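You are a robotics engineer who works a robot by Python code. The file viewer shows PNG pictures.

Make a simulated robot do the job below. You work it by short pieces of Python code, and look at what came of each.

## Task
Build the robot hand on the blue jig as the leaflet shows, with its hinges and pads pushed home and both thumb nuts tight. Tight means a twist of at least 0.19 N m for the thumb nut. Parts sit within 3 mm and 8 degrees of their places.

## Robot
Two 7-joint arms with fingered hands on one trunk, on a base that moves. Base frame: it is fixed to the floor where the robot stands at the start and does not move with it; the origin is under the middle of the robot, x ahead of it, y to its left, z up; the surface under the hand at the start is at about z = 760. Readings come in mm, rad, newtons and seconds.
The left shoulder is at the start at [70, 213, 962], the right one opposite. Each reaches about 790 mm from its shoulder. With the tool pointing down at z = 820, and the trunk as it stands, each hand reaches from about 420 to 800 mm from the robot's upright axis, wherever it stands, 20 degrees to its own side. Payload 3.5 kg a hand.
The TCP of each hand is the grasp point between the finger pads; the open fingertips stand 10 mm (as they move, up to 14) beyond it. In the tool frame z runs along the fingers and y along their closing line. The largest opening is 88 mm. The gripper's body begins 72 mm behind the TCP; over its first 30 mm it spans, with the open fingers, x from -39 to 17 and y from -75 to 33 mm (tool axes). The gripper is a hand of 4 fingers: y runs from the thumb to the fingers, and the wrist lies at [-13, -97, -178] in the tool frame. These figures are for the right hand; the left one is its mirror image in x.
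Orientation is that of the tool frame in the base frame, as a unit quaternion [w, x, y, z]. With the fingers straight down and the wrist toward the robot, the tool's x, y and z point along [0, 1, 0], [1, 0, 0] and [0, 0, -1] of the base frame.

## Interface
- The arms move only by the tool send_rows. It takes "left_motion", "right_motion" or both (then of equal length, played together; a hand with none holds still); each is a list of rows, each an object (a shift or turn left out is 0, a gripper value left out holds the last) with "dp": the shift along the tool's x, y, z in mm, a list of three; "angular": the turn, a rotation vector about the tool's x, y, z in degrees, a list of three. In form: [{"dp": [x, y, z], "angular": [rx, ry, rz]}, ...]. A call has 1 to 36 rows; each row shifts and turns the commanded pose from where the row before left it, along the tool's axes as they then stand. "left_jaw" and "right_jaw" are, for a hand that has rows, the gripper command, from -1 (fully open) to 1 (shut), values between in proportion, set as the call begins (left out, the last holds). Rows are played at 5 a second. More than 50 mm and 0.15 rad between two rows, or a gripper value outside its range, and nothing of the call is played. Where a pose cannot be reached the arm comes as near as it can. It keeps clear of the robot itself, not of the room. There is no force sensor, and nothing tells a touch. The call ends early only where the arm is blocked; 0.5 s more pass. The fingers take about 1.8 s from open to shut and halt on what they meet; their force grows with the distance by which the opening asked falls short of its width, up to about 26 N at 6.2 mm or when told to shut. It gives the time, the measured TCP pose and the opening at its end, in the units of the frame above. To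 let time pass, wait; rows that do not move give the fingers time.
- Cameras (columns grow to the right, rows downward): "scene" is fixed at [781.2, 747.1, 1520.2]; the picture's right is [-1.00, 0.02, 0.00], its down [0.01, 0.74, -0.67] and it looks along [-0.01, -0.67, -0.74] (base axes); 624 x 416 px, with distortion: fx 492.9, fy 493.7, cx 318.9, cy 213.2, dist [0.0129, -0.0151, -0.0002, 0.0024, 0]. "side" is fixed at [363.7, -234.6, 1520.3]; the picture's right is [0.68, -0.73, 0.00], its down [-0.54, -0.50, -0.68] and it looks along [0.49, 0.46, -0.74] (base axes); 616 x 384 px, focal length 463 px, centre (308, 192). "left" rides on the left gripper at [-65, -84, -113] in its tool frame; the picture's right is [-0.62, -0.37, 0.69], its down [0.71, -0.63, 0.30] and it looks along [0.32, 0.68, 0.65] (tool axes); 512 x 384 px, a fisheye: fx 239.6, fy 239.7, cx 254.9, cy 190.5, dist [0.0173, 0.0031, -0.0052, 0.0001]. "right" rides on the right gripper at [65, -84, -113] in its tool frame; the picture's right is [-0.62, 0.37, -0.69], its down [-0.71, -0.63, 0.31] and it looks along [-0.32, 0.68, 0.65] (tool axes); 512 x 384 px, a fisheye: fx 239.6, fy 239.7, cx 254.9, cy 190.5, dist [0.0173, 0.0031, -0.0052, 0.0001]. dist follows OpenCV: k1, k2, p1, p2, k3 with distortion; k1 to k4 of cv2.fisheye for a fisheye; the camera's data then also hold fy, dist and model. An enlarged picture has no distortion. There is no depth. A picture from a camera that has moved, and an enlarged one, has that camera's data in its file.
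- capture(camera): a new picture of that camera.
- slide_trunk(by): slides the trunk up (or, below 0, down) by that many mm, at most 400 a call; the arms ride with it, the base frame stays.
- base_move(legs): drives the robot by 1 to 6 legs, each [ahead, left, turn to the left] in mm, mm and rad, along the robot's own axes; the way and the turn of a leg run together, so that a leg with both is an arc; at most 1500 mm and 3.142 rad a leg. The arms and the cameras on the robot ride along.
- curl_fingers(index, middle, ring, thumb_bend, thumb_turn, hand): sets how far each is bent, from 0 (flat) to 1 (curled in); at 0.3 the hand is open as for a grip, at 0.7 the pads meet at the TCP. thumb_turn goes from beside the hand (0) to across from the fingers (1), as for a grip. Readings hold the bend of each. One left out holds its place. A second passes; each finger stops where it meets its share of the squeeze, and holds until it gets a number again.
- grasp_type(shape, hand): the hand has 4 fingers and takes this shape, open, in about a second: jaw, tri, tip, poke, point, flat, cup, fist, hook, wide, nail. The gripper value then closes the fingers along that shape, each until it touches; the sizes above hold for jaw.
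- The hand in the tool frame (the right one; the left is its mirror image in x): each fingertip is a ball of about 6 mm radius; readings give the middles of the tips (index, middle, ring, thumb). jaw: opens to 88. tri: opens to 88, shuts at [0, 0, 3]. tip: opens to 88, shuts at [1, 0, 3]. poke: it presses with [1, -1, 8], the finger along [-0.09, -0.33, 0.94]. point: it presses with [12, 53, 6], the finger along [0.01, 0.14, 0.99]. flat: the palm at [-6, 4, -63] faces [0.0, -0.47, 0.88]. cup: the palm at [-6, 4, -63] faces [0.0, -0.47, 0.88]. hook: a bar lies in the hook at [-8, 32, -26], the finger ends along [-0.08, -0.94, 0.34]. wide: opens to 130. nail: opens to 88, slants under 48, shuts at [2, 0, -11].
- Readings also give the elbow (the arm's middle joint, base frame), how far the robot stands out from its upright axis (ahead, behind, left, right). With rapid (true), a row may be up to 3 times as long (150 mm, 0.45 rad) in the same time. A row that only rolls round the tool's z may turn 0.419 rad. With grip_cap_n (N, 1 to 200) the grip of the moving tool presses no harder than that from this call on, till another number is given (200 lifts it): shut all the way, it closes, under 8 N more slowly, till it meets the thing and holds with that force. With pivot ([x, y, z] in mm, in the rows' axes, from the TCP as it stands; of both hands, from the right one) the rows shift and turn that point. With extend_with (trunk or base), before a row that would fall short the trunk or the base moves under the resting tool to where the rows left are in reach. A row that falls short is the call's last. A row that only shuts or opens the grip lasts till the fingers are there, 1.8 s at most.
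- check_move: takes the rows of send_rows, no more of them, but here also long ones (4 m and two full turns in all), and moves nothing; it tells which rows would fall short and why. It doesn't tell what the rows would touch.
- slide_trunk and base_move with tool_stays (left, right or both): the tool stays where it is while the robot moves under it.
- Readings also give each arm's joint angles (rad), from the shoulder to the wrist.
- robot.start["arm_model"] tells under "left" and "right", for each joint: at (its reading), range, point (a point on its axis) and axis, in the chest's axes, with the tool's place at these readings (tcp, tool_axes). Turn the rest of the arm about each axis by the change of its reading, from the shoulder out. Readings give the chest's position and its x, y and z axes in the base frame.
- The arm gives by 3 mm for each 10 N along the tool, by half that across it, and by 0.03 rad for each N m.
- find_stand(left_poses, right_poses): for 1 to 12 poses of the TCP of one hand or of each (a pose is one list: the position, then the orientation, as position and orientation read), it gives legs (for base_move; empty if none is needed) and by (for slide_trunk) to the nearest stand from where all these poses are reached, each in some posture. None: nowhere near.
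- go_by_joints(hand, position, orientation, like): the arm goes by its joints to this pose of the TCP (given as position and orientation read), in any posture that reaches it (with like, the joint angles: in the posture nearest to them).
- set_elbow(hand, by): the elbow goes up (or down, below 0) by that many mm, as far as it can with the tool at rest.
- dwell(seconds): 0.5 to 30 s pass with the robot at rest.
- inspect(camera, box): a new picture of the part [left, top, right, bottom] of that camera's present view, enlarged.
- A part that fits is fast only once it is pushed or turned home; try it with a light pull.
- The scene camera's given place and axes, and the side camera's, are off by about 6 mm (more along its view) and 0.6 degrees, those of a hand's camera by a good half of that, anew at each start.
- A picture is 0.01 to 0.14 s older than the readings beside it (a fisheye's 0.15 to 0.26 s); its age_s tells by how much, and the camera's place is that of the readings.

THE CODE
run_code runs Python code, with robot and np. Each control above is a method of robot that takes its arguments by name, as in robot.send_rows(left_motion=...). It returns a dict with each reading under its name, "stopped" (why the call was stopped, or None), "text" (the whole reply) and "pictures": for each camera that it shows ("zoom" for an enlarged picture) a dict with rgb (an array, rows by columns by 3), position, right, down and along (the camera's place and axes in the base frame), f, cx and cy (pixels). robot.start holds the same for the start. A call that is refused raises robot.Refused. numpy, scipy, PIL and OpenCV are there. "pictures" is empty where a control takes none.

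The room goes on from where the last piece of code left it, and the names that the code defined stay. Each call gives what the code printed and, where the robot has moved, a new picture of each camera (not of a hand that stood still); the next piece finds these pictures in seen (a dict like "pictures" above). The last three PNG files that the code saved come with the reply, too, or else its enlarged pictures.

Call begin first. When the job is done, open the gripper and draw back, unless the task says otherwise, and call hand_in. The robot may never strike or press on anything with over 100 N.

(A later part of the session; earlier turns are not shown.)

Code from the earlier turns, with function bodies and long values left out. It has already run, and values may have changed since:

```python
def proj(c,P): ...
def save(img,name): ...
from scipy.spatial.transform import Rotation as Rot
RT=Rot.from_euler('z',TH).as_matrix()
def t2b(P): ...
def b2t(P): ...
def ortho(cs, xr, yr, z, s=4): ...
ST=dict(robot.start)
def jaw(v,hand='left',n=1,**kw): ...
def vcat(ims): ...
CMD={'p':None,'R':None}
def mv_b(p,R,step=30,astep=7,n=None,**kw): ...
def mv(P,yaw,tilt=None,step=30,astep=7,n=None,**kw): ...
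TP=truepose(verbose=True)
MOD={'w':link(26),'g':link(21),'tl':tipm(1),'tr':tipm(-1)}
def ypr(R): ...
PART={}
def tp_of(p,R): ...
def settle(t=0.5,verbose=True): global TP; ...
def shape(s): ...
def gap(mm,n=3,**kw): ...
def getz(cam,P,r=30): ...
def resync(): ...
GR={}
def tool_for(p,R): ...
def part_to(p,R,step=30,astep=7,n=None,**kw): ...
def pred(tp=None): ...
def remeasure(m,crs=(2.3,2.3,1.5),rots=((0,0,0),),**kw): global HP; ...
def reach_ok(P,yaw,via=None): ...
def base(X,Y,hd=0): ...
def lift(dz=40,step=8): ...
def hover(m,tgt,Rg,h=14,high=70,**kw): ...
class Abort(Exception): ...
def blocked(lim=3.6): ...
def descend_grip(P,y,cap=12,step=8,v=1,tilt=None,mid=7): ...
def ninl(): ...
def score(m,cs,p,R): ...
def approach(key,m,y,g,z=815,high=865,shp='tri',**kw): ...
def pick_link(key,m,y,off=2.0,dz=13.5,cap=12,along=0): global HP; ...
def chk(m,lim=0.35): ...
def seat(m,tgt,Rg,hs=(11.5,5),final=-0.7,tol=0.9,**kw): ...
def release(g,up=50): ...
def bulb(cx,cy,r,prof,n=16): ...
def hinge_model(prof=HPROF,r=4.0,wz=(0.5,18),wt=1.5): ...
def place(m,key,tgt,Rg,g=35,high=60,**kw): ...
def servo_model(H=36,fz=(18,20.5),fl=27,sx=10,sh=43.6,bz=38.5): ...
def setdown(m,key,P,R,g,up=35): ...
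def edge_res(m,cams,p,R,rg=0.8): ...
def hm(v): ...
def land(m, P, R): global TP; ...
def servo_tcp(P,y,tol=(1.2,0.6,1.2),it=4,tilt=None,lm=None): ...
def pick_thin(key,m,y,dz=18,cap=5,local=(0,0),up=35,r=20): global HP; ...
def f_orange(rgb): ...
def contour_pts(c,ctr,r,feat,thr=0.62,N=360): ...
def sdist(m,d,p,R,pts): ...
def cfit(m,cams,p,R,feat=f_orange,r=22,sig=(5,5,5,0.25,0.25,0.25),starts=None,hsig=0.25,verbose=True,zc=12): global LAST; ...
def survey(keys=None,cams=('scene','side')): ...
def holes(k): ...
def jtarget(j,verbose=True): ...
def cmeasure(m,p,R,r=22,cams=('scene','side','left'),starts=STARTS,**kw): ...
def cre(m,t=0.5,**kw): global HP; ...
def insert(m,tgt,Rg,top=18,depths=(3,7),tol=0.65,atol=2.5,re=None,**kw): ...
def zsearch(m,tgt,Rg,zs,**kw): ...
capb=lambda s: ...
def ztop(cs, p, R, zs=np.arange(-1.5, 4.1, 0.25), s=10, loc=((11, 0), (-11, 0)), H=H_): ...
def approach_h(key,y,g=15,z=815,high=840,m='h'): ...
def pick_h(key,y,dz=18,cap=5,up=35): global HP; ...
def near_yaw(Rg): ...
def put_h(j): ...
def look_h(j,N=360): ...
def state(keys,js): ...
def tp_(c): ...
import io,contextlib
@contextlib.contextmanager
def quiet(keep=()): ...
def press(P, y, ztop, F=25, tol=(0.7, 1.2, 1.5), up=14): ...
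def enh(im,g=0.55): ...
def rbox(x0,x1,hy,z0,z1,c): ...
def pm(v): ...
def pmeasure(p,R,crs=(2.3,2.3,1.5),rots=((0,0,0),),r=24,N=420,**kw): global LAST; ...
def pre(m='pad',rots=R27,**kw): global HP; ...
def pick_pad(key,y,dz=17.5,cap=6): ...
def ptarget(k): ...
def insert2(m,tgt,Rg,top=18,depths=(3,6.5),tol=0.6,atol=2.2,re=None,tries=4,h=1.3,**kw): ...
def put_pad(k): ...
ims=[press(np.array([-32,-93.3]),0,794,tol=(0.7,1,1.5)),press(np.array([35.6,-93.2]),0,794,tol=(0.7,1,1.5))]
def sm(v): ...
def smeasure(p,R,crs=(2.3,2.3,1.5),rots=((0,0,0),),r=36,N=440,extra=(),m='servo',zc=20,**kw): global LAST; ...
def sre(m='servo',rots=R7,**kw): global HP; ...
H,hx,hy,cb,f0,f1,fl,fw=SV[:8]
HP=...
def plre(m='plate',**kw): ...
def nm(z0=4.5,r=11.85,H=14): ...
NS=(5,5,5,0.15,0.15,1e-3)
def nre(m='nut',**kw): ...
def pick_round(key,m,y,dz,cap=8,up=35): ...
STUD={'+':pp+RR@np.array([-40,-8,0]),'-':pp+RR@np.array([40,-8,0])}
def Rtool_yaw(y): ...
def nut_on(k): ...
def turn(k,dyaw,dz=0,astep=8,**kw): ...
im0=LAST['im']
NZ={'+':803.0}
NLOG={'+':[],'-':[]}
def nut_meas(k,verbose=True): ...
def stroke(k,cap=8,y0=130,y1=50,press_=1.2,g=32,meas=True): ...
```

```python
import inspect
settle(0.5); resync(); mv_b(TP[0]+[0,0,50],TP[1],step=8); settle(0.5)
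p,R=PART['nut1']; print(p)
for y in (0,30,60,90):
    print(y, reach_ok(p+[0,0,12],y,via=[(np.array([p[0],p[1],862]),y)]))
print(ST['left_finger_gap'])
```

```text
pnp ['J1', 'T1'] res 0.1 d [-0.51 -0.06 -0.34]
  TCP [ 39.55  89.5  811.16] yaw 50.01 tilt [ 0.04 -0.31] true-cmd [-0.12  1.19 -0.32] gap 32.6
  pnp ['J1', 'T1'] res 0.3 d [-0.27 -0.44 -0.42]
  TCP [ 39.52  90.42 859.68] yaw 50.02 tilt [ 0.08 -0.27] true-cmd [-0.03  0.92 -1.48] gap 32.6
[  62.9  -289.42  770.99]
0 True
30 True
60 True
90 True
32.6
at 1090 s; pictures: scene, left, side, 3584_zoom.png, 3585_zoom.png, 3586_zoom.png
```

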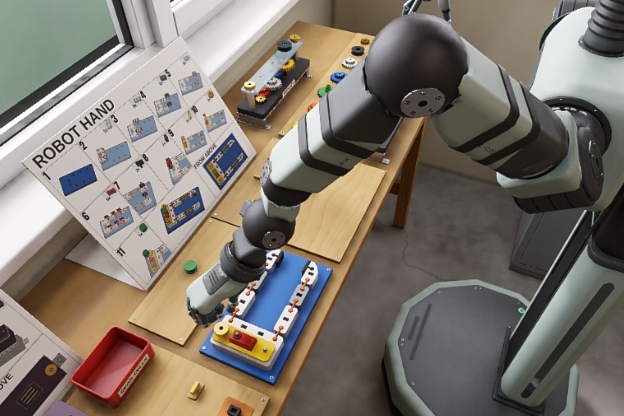

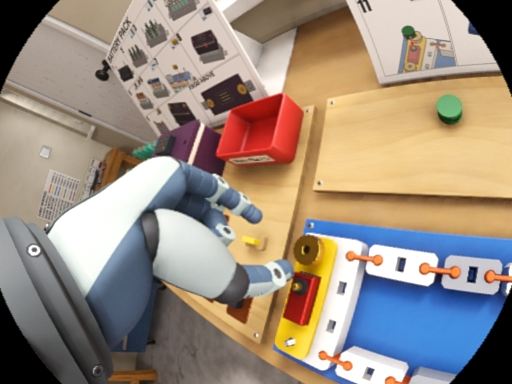

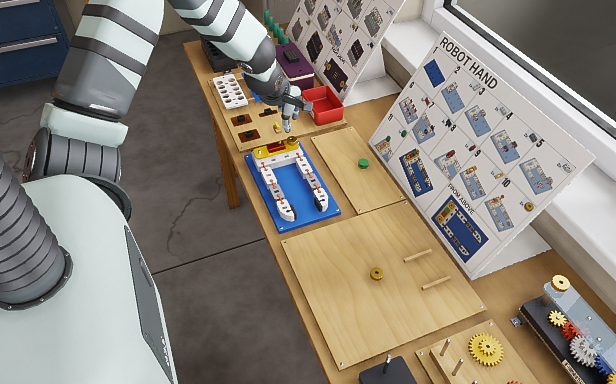

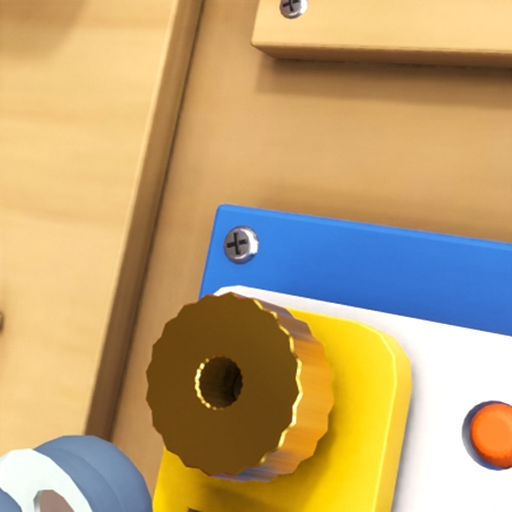

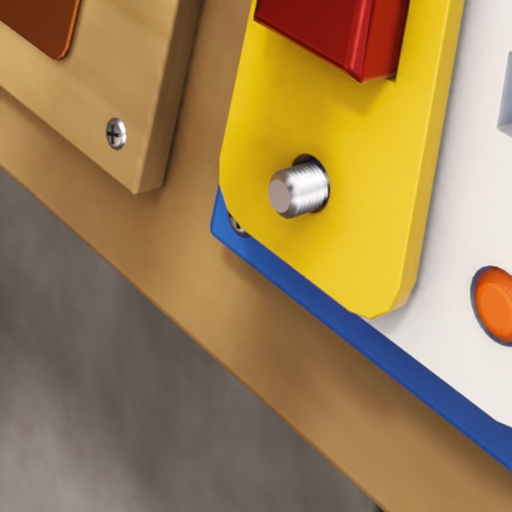

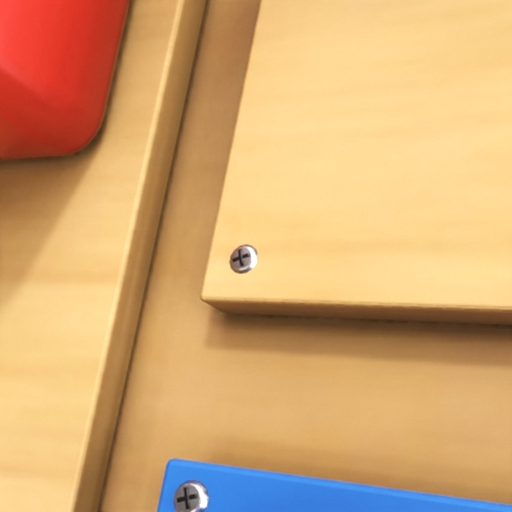

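```python
p,R=PART['nut1']; resync(); mv([p[0],p[1],865],45); gap(38); settle(0.5); resync(); mv([p[0],p[1],825],45,step=12); settle(0.5)
q=smeasure(p,R,m='nut',zc=9,r=22,crs=None,sig=(5,5,0.05,1e-3,1e-3,1e-3)); print(q[0],p, score('nut',LAST['cs'],*q))
```

```text
pnp ['J3', 'T3', 'U1', 'U2', 'U4'] res 0.5 d [0.06 0.52 0.44]
  TCP [  64.25 -291.3   865.74] yaw 44.88 tilt [-0.26  0.05] true-cmd [ 1.35 -1.88  0.74] gap 37.5
  pnp ['U2', 'U4'] res 0.2 d [ 0.3   0.21 -0.24]
  TCP [  61.47 -288.37  825.16] yaw 44.83 tilt [-0.21 -0.01] true-cmd [-1.43  1.04  0.16] gap 37.5
  fit [  62.67 -289.51  771.02] yaw 0.00 lean [ 0. -0.] inl ['114/148', '63/150', '113/148']
[  62.67 -289.51  771.02] [  62.9  -289.42  770.99] [0.7905405405405406, 0.46, 0.7837837837837838]
at 1097 s; pictures: scene, left, side, v.png
```

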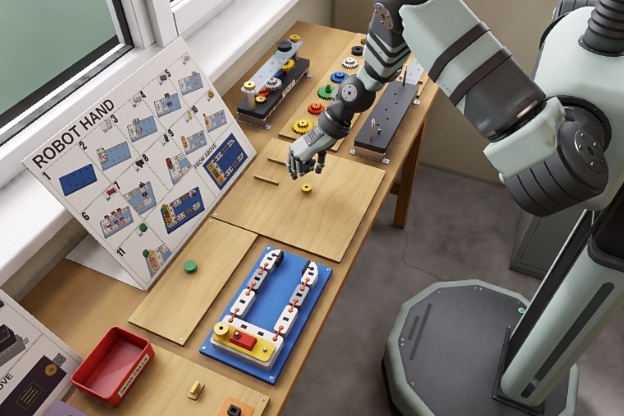

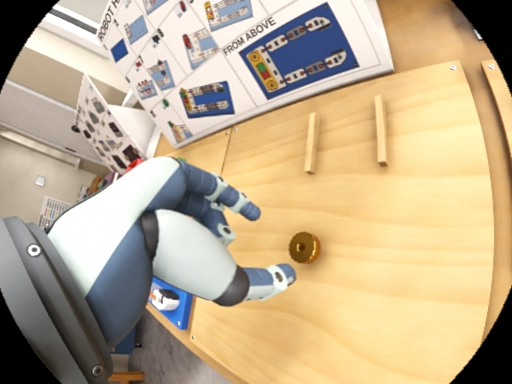

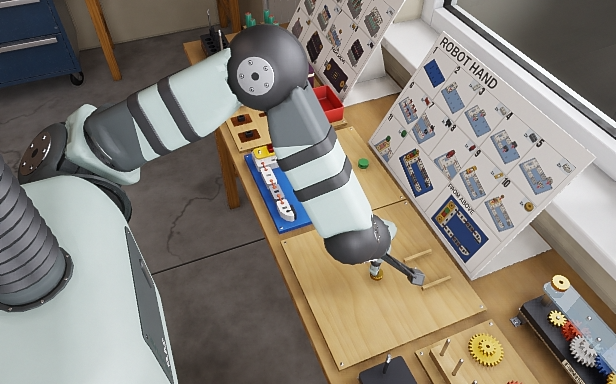

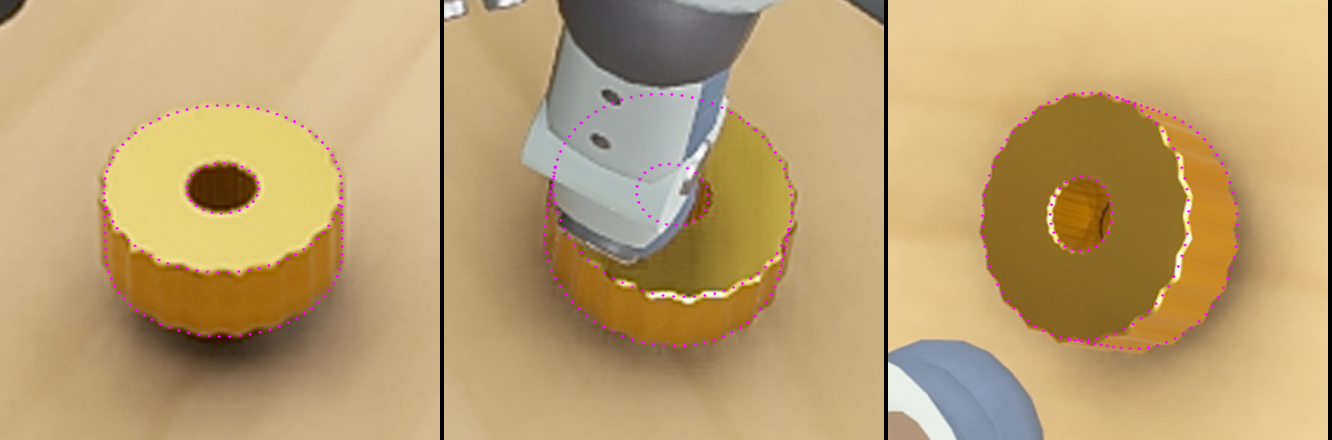

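```python
pick_round('nut1','nut',45,12.3); print(HP[0],ypr(HP[1]),GR['p'])
```

```text
fit [  62.67 -289.51  771.02] yaw 0.00 lean [ 0. -0.] inl ['112/148', '66/150', '115/148']
  tcp err (tool axes) [-0.57 -0.72 -0.83]
  tcp err (tool axes) [-0.08 -0.   -0.3 ]
  gap 16.9 [-0.9, 12.8, 2.9] [-0.8, -18.2, 1.3]
  fit [  61.02 -290.7   806.29] yaw -0.01 lean [0.6  1.43] inl ['70/150', '51/150', '84/148']
     TCP [  62.24 -289.58  818.77] yaw 44.9 tilt [0.11 0.19] true-cmd [-0.73 -0.19  0.23] in hand [ 0.02 -1.62 12.48] gap 16.9
[  61.02 -290.7   806.29] (np.float64(-0.006085695100965365), array([0.6 , 1.43])) [ 0.02 -1.62 12.48]
at 1107 s; pictures: scene, left, side, v.png
```

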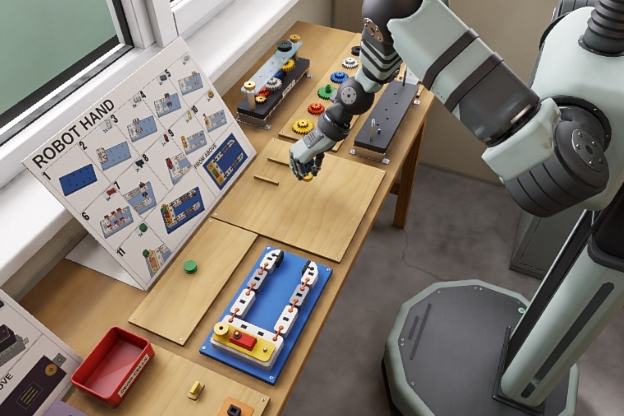

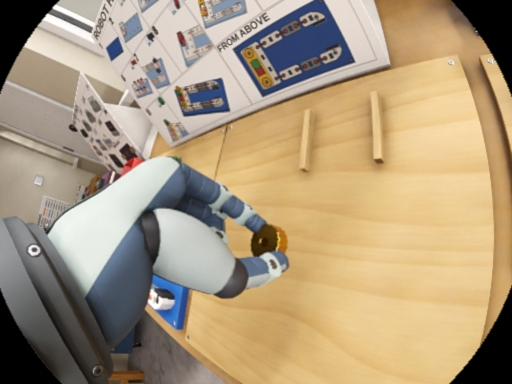

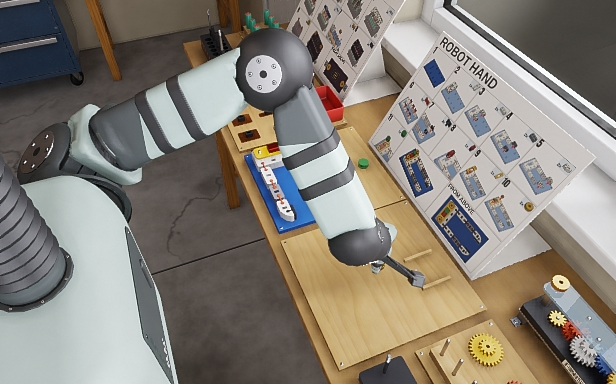

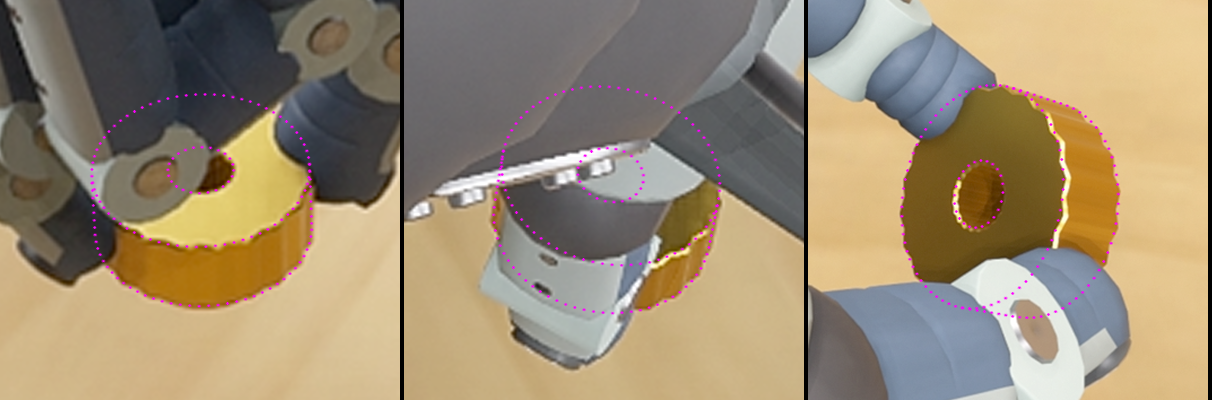

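```python
S_=STUD['-']; resync()
part_to([HP[0][0],HP[0][1],840],Rtool_yaw(45),step=12)
print(reach_ok(np.array([S_[0],S_[1],852]),130))
part_to([S_[0],S_[1],840],Rtool_yaw(130)); nre()
part_to([S_[0],S_[1],813],Rtool_yaw(130),step=6); nre()
```

```text
True
  fit [-41.49  88.7  838.47] yaw 84.97 lean [0.93 0.79] inl ['27/148', '85/150', '88/148']
     TCP [-41.56  89.86 851.44] yaw 129.9 tilt [-1.12  0.82] true-cmd [-0.86  1.15 -1.07] in hand [ 0.5  -1.19 12.96] gap 15.9
  fit [-37.46  86.22 812.8 ] yaw 85.08 lean [-0.12 -0.16] inl ['26/150', '82/150', '93/148']
     TCP [-38.05  87.4  825.48] yaw 130.0 tilt [-1.35 -0.74] true-cmd [ 2.23 -1.13 -0.51] in hand [ 0.47 -1.58 12.64] gap 15.9
at 1114 s; pictures: scene, left, side, v.png
```

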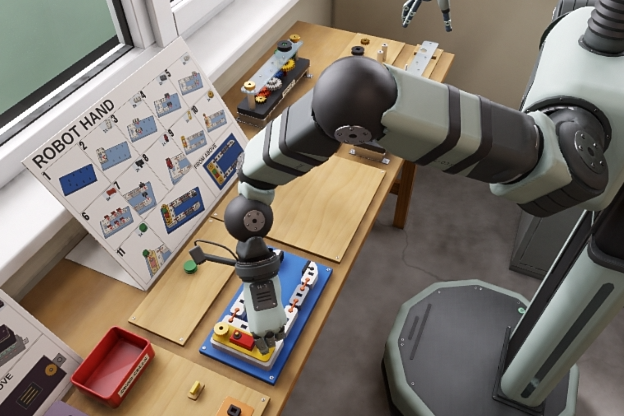

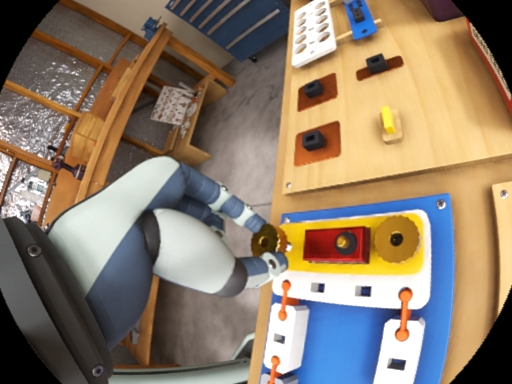

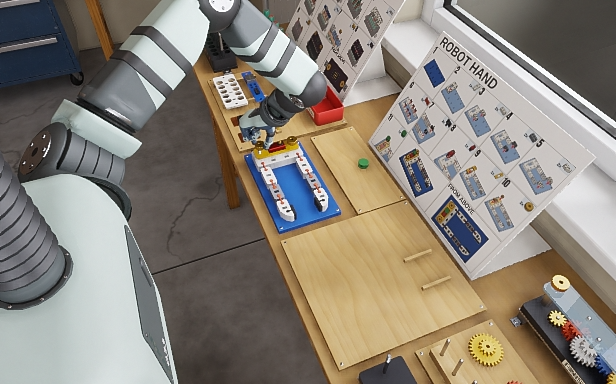

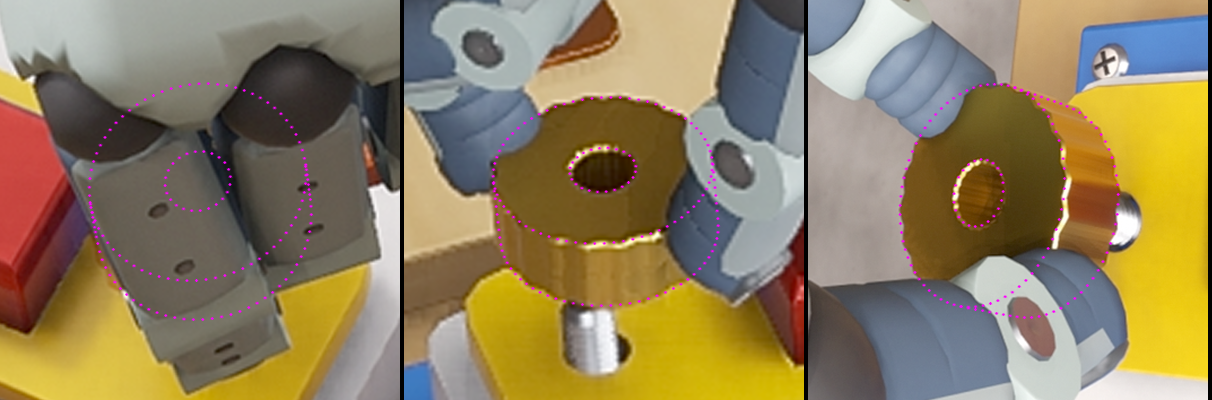

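```python
part_to([S_[0],S_[1],811],Rtool_yaw(130),step=4); nre()
nut_on('-')
```

```text
fit [-40.29  87.57 811.09] yaw 84.97 lean [-0.32  0.04] inl ['25/150', '80/150', '101/148']
     TCP [-40.96  88.83 823.8 ] yaw 129.9 tilt [-0.99 -0.5 ] true-cmd [-0.41  0.05  0.12] in hand [ 0.41 -1.61 12.69] gap 15.9
  fit [-41.25  87.43 808.17] yaw 84.96 lean [ 0.59 -0.37] inl ['28/150', '84/150', '96/148']
     TCP [-41.59  88.52 820.92] yaw 129.9 tilt [-1.61 -0.16] true-cmd [-1.01 -0.29 -0.09] in hand [ 0.47 -1.41 12.72] gap 15.9
  fit [-40.01  88.2  808.19] yaw 85.34 lean [-0.35  0.31] inl ['17/150', '84/150', '100/148']
     TCP [-40.54  89.43 821.  ] yaw 130.3 tilt [-0.82 -0.13] true-cmd [-0.07  0.7  -0.04] in hand [ 0.42 -1.46 12.8 ] gap 15.9
  fit [-39.63  87.91 808.81] yaw 84.99 lean [-0.63  0.82] inl ['29/150', '84/150', '98/148']
     TCP [-39.92  88.55 821.77] yaw 129.9 tilt [-1.31 -0.23] true-cmd [ 0.5  -0.17  0.64] in hand [ 0.23 -0.98 12.94] gap 15.2
  fit [-40.63  87.24 802.92] yaw 84.99 lean [-0.51  1.42] inl ['28/150', '89/150', '97/148']
     TCP [-40.9   87.54 815.63] yaw 129.9 tilt [-1.28 -0.25] true-cmd [-0.98 -1.01 -0.32] in hand [ 0.04 -0.69 12.7 ] gap 14.8
at 1120 s; pictures: scene, left, side, v.png
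```

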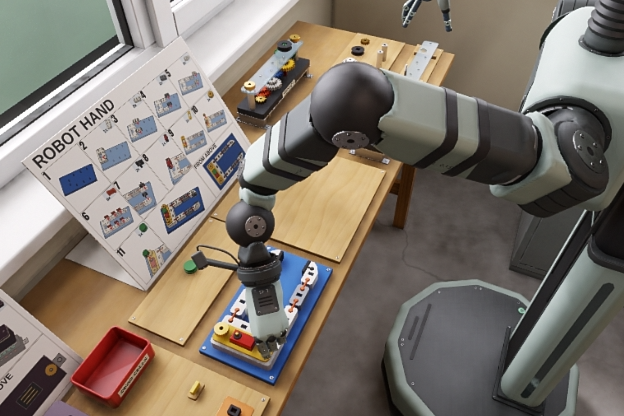

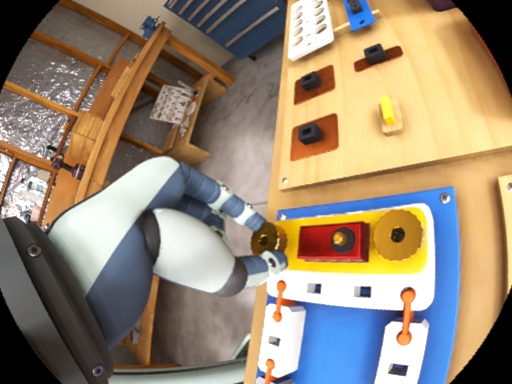

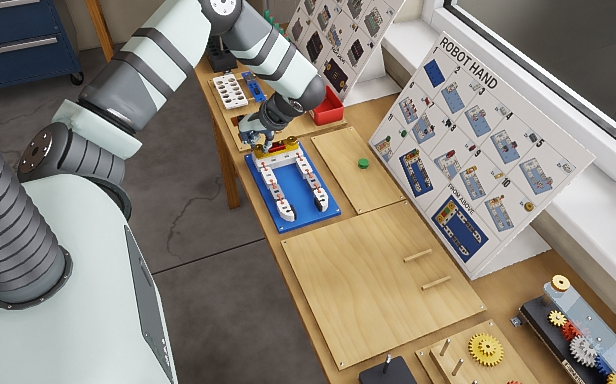

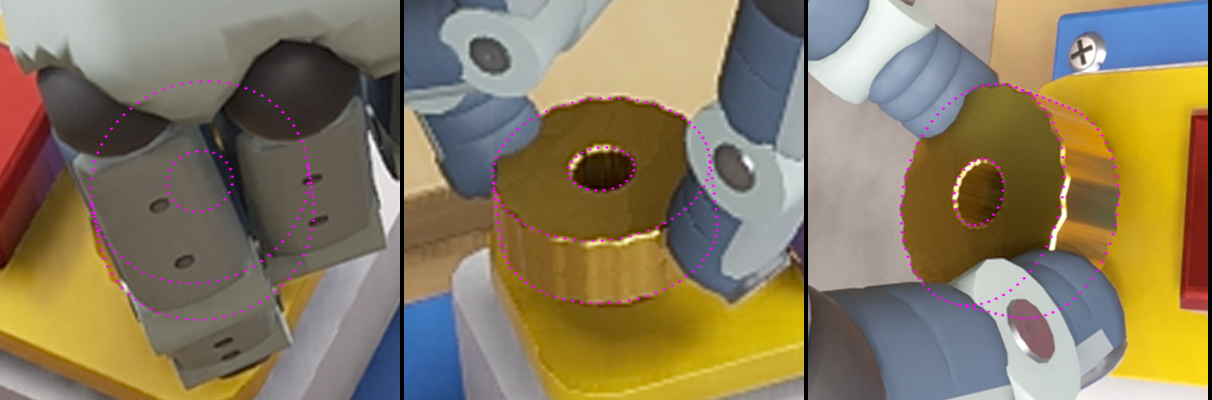

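```python
mv_b(TP[0]-[0,0,HP[0][2]-801.2],TP[1],step=1); nre()
resync(); turn('-',-8,dz=-1.2); turn('-',-72,dz=-0.2); nre(); print(ST['left_fingertips'])
```

```text
fit [-40.51  86.77 803.27] yaw 85.13 lean [-0.96  1.39] inl ['31/150', '91/150', '97/148']
     TCP [-40.94  87.16 815.54] yaw 130.1 tilt [-1.17 -0.33] true-cmd [-0.04 -0.39  1.63] in hand [-0.01 -0.82 12.26] gap 14.8
  fit [-39.29  88.45 800.96] yaw 5.15 lean [-1.1   0.45] inl ['25/150', '63/150', '87/148']
     TCP [-39.38  87.92 813.56] yaw 50.2 tilt [-0.99 -0.44] true-cmd [ 1.17 -0.51 -0.59] in hand [ 0.37  0.24 12.6 ] gap 15.1
[[0.6, 14.7, 4.6], [6.6, -2.0, -48.8], [21.5, -2.7, -55.4], [-1.6, -16.3, 1.4]]
at 1125 s; pictures: scene, left, side, v.png
```

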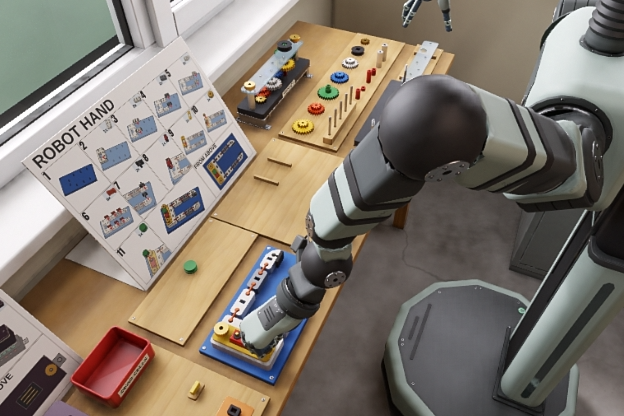

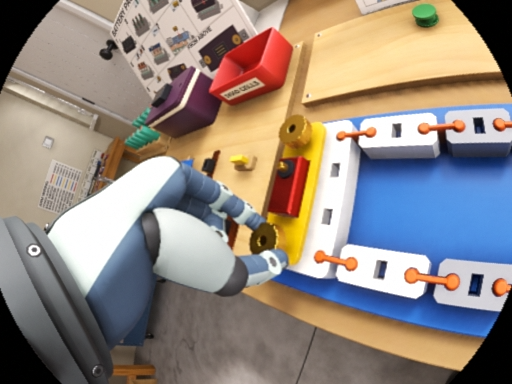

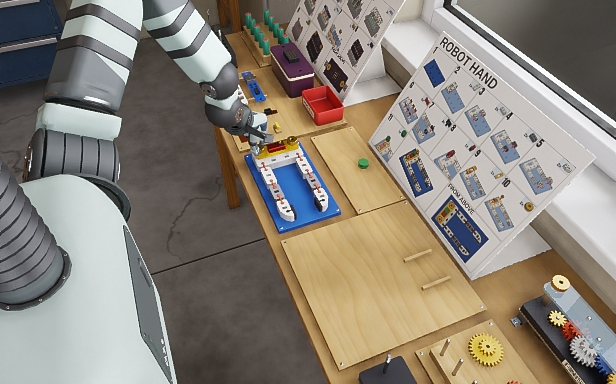

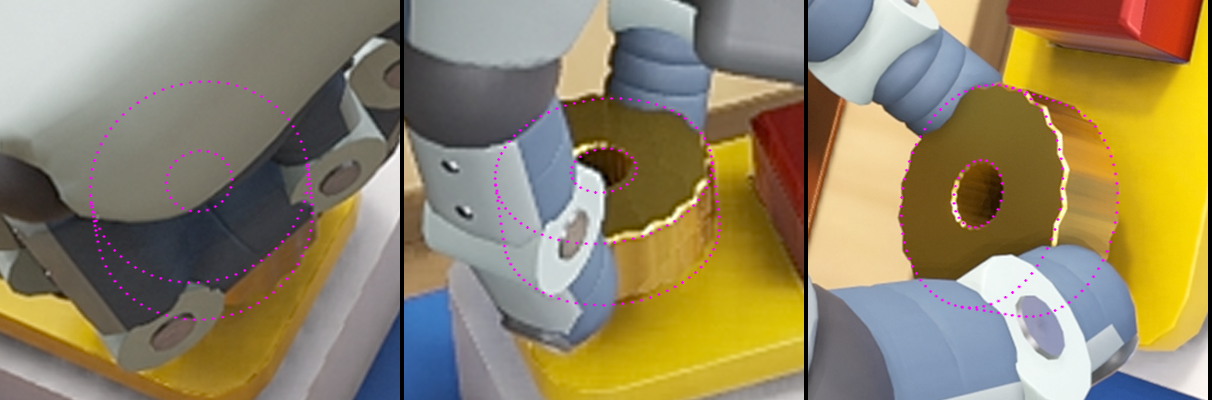

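```python
gap(32); settle(0.5); NZ['-']=802.5; NLOG.setdefault('-',[]); q=nut_meas('-'); im1=LAST['im']
resync(); P=np.array([S_[0],S_[1],NZ['-']+12.3]); mv(P,130,step=3,astep=12); settle(0.5); q=nut_meas('-'); save(np.vstack([np.array(im1),np.array(LAST['im'])]),'v.png')
```

```text
pnp ['T1'] res 0.2 d [-0.32  0.16 -0.48]
  TCP [-39.6   88.42 813.02] yaw 50.02 tilt [-0.93 -0.43] true-cmd [-0.22  0.5  -0.54] gap 34.6
  fit [-40.39  87.29 802.88] yaw -0.00 lean [0.09 1.17] inl ['13/150', '87/150', '119/146']
  pnp ['J1'] res 0.0 d [0.78 0.27 0.94]
  TCP [-40.72  88.07 815.14] yaw 130.00 tilt [-0.   -0.21] true-cmd [-0.73  0.51 -0.04] gap 34.6
  fit [-40.28  87.17 802.97] yaw -0.00 lean [-0.44  1.34] inl ['23/150', '121/150', '123/146']
at 1129 s; pictures: scene, left, side, v.png
```

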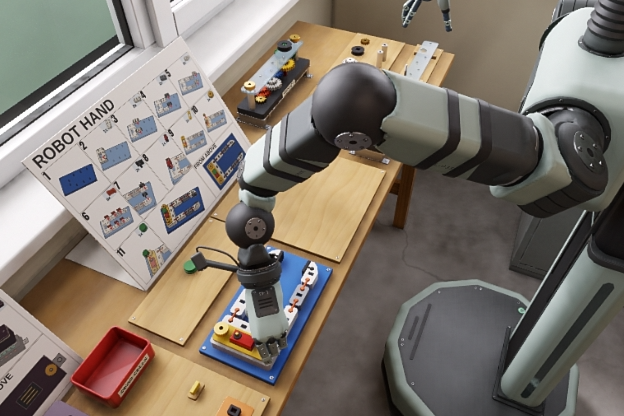

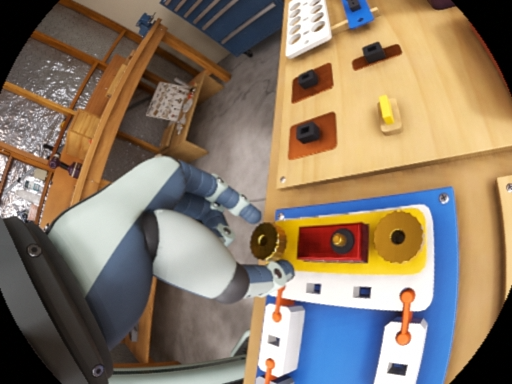

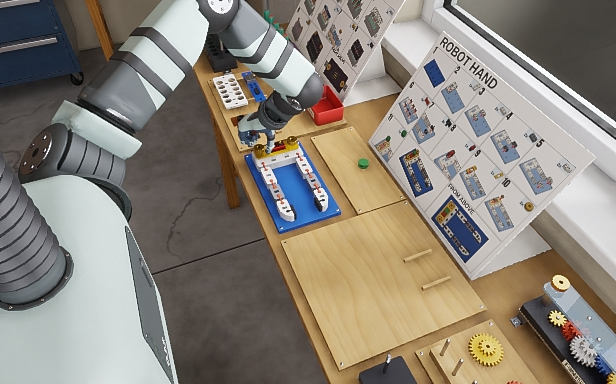

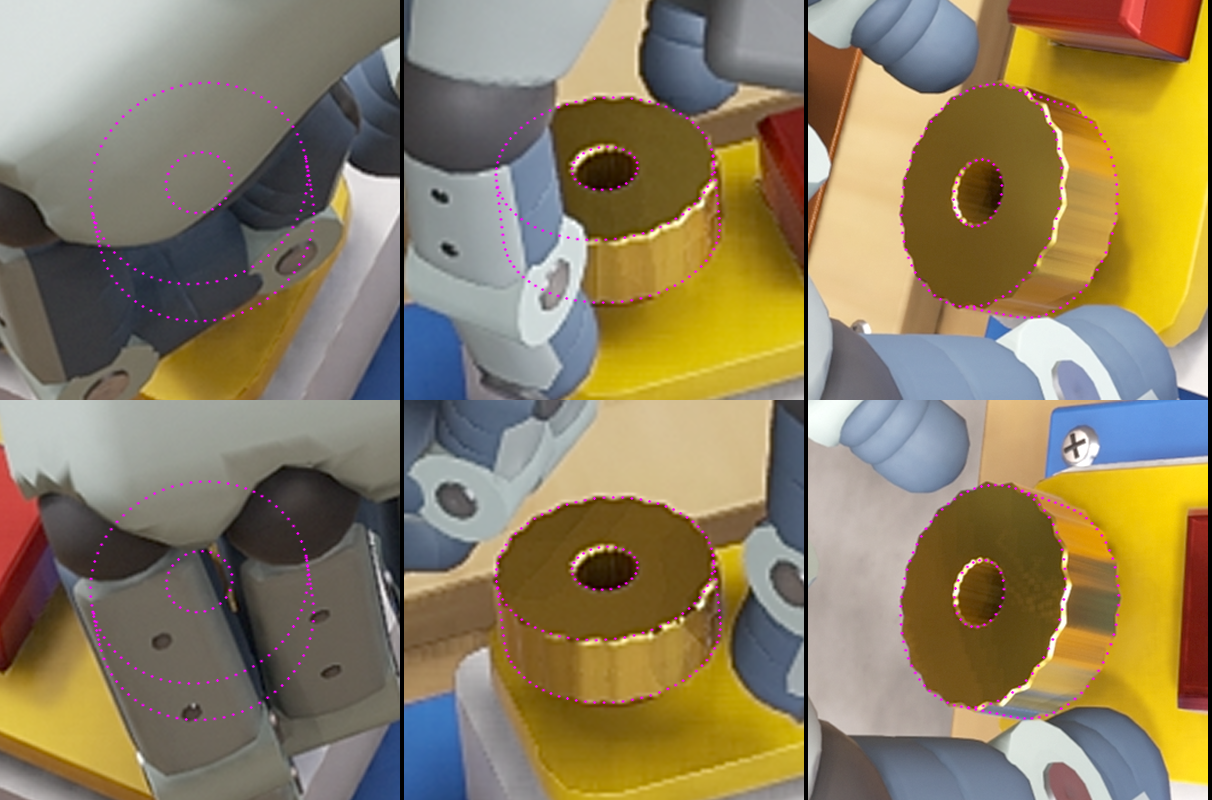

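```python
for i in range(5): stroke('-')
print([round(q[0][2],2) for q in NLOG['-']])
```

```text
fit [-40.24  87.31 802.8 ] yaw -0.00 lean [-0.36  1.34] inl ['23/150', '117/150', '116/146']
   end TCP [-39.3   88.44 814.49] yaw 50.13 gap 20.2
  fit [-39.4   88.49 802.48] yaw 0.00 lean [-0.55  1.12] inl ['32/150', '107/150', '123/148']
   end TCP [-41.16  89.46 814.18] yaw 49.89 gap 18.9
  fit [-39.36  88.3  802.31] yaw -0.00 lean [-0.48  1.33] inl ['32/150', '120/150', '118/146']
   end TCP [-39.07  88.23 814.43] yaw 50.18 gap 16.3
  fit [-39.74  87.31 802.12] yaw -0.00 lean [-0.08  1.34] inl ['18/150', '115/150', '114/146']
   end TCP [-38.17  88.44 814.63] yaw 49.74 gap 16.1
  fit [-39.71  87.57 801.85] yaw -0.00 lean [-0.35  1.08] inl ['24/150', '117/150', '116/146']
   end TCP [-39.69  88.33 813.44] yaw 50.25 gap 18.9
[np.float64(802.88), np.float64(802.97), np.float64(802.8), np.float64(802.48), np.float64(802.31), np.float64(802.12), np.float64(801.85)]
at 1179 s; pictures: scene, left, side, v.png
```

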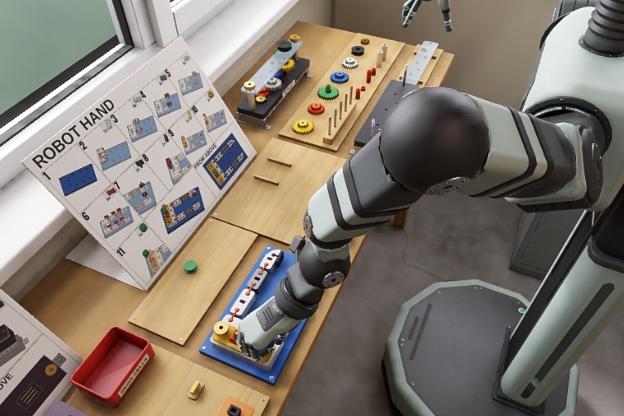

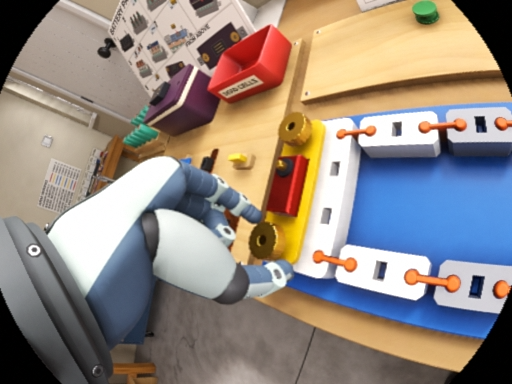

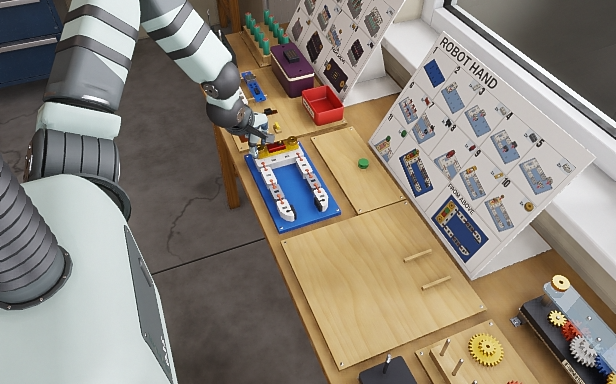

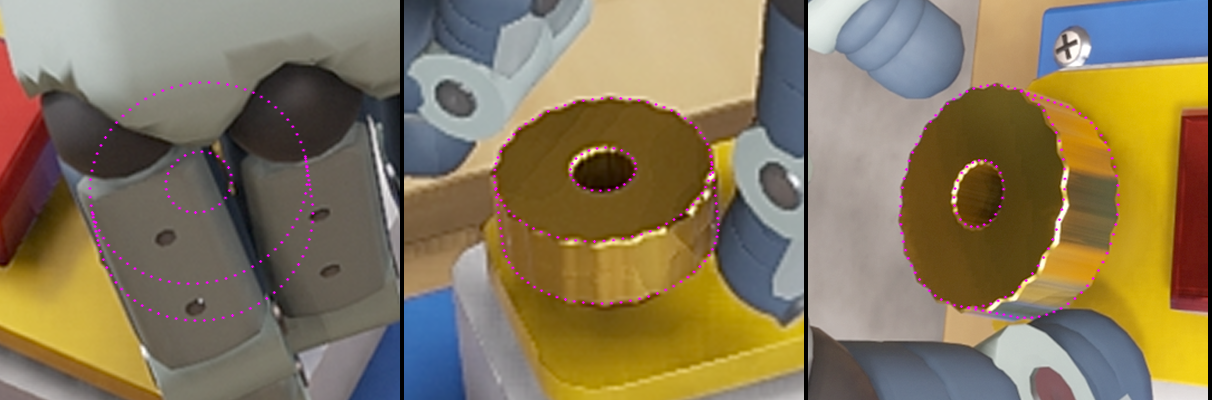

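```python
for i in range(7): stroke('-')
print([round(float(q[0][2]),2) for q in NLOG['-']])
```

```text
fit [-39.48  88.1  801.28] yaw 0.00 lean [-0.45  0.76] inl ['21/148', '112/150', '113/146']
   end TCP [-39.01  87.78 813.37] yaw 49.97 gap 18.0
  fit [-39.63  87.91 801.53] yaw 0.00 lean [-0.31  1.07] inl ['18/150', '130/150', '120/146']
   end TCP [-38.8   88.17 812.08] yaw 49.88 gap 18.1
  fit [-39.96  87.33 801.21] yaw 0.00 lean [-0.68  1.26] inl ['21/150', '121/150', '118/146']
   end TCP [-39.69  87.61 814.11] yaw 50.36 gap 18.8
  fit [-40.04  87.52 801.01] yaw -0.00 lean [-0.51  1.3 ] inl ['21/150', '116/150', '122/146']
   end TCP [-40.69  89.22 813.39] yaw 50.27 gap 17.2
  fit [-39.76  87.56 800.77] yaw 0.00 lean [-0.59  1.27] inl ['19/150', '119/150', '116/146']
   end TCP [-39.35  87.56 812.77] yaw 50.07 gap 17.8
  fit [-39.56  87.41 800.57] yaw -0.00 lean [-0.65  1.2 ] inl ['19/150', '107/150', '110/146']
   end TCP [-39.64  88.5  811.37] yaw 49.84 gap 18.6
  fit [-40.1   87.66 800.29] yaw 0.00 lean [-0.36  1.17] inl ['14/150', '124/150', '104/146']
   end TCP [-38.82  88.42 811.99] yaw 49.78 gap 15.2
[802.88, 802.97, 802.8, 802.48, 802.31, 802.12, 801.85, 801.28, 801.53, 801.21, 801.01, 800.77, 800.57, 800.29]
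at 1250 s; pictures: scene, left, side, v.png
```

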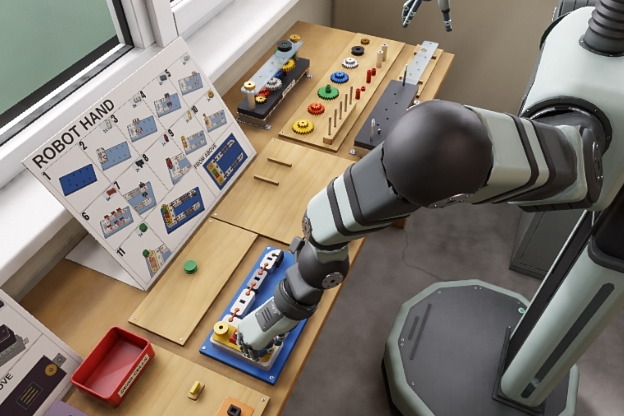

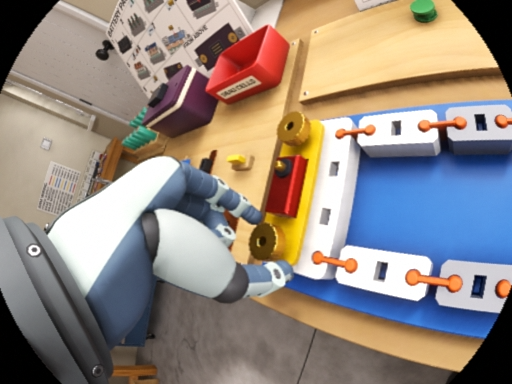

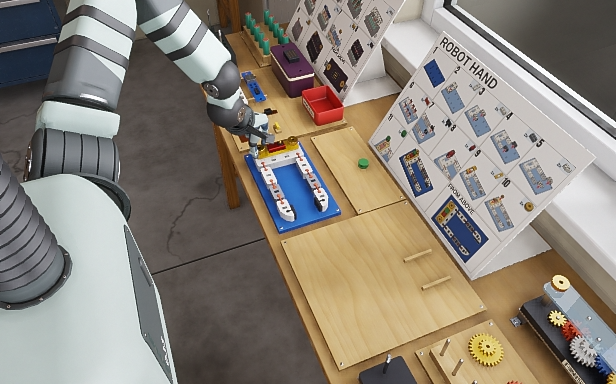

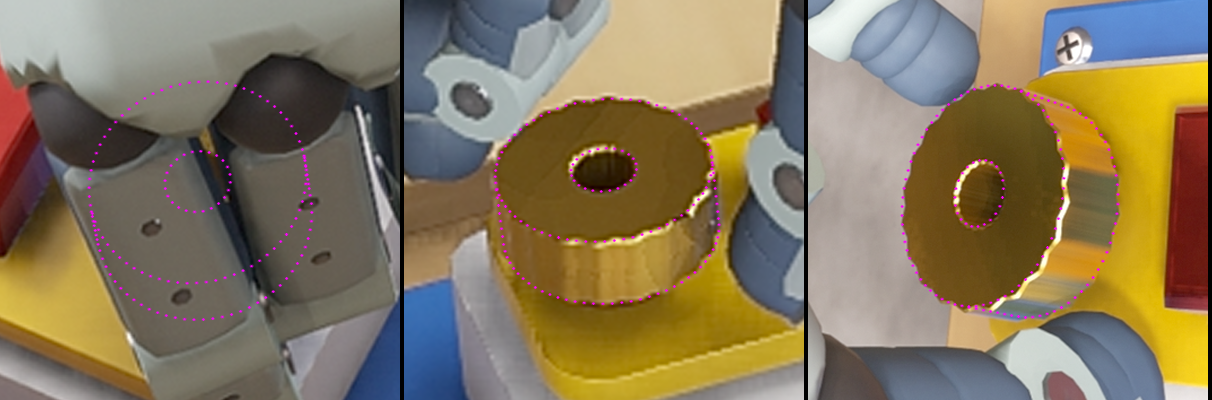

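```python
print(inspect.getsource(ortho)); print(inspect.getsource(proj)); print(MOD['nut']['zs'])
import cv2
def rim(c,ctr,z,r0=10.5,r1=15.5,nr=101,nt=720):
    th=np.arange(nt)*2*np.pi/nt; rr=np.linspace(r0,r1,nr)
    P=np.stack([ctr[0]+rr[:,None]*np.cos(th),ctr[1]+rr[:,None]*np.sin(th),np.full((nr,nt),z)],-1).reshape(-1,3)
    uv=proj(c,np.array([t2b(p) for p in P[:1]])) if False else proj(c,(P-b2t(t2b(np.zeros(3))))@RT.T+t2b(np.zeros(3)))
    return cv2.remap(np.ascontiguousarray(c['rgb']),uv[:,0].reshape(nr,nt).astype('f4'),uv[:,1].reshape(nr,nt).astype('f4'),cv2.INTER_CUBIC)
q=nut_meas('-'); H=max(MOD['nut']['zs'])
ims=[rim(getz(cam,q[0]+[0,0,H],16),q[0],q[0][2]+H,9,16,141,1200) for cam in ('side','left')]
save(np.vstack(ims),'v.png')
```

```text
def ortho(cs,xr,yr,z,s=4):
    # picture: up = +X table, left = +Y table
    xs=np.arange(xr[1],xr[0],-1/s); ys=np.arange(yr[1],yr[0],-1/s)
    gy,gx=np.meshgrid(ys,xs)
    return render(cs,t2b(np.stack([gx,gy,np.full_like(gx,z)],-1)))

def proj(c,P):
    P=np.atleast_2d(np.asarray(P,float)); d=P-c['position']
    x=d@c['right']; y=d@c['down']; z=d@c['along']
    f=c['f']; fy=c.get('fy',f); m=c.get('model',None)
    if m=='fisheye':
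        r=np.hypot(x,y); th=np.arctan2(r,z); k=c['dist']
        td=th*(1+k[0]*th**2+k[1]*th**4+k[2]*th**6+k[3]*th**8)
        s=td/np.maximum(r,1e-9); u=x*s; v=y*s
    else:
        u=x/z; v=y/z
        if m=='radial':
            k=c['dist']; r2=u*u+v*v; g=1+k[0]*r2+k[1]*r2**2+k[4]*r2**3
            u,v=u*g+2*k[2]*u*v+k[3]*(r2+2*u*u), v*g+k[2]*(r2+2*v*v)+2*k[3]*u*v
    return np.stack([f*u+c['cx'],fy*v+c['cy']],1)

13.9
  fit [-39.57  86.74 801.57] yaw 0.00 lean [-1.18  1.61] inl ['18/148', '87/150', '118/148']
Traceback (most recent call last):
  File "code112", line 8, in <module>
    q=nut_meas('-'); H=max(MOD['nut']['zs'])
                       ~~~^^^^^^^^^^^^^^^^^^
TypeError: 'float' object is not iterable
at 1250 s; pictures: v.png
```

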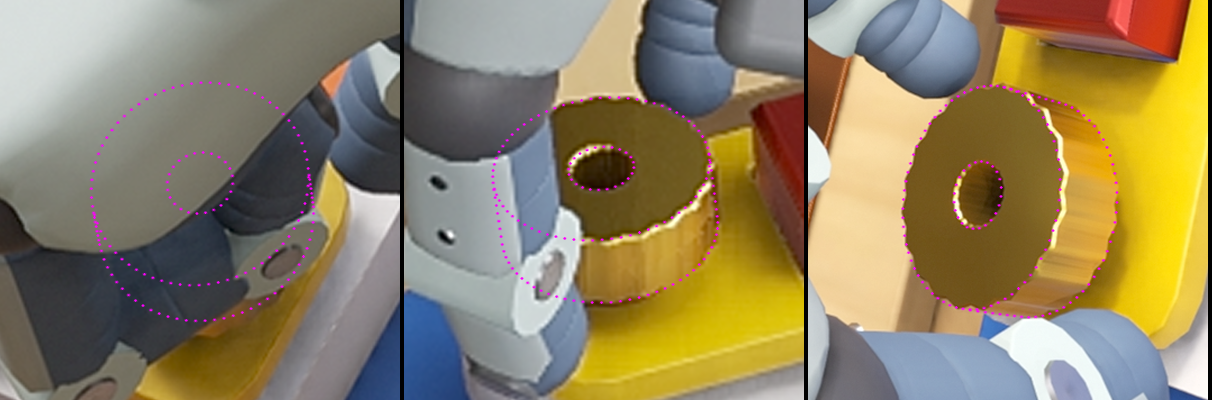

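```python
NZ['-']=800.07; NLOG['-'].pop(); H=13.9
def rim(c,ctr,z,r0=10.5,r1=15.5,nr=101,nt=720):
    th=np.arange(nt)*2*np.pi/nt; rr=np.linspace(r0,r1,nr)
    P=np.stack([ctr[0]+rr[:,None]*np.cos(th),ctr[1]+rr[:,None]*np.sin(th),np.full((nr,nt),z)],-1).reshape(-1,3)
    uv=proj(c,t2b(P))
    return cv2.remap(np.ascontiguousarray(c['rgb']),uv[:,0].reshape(nr,nt).astype('f4'),uv[:,1].reshape(nr,nt).astype('f4'),cv2.INTER_CUBIC)
ctr=np.array([-39.8,87.5,NZ['-']+H])
ims=[rim(getz(cam,ctr,16),ctr,ctr[2],9,17,161,1440) for cam in ('side','left')]
save(np.vstack(ims),'v.png')
```

```text
at 1250 s; pictures: v.png
```

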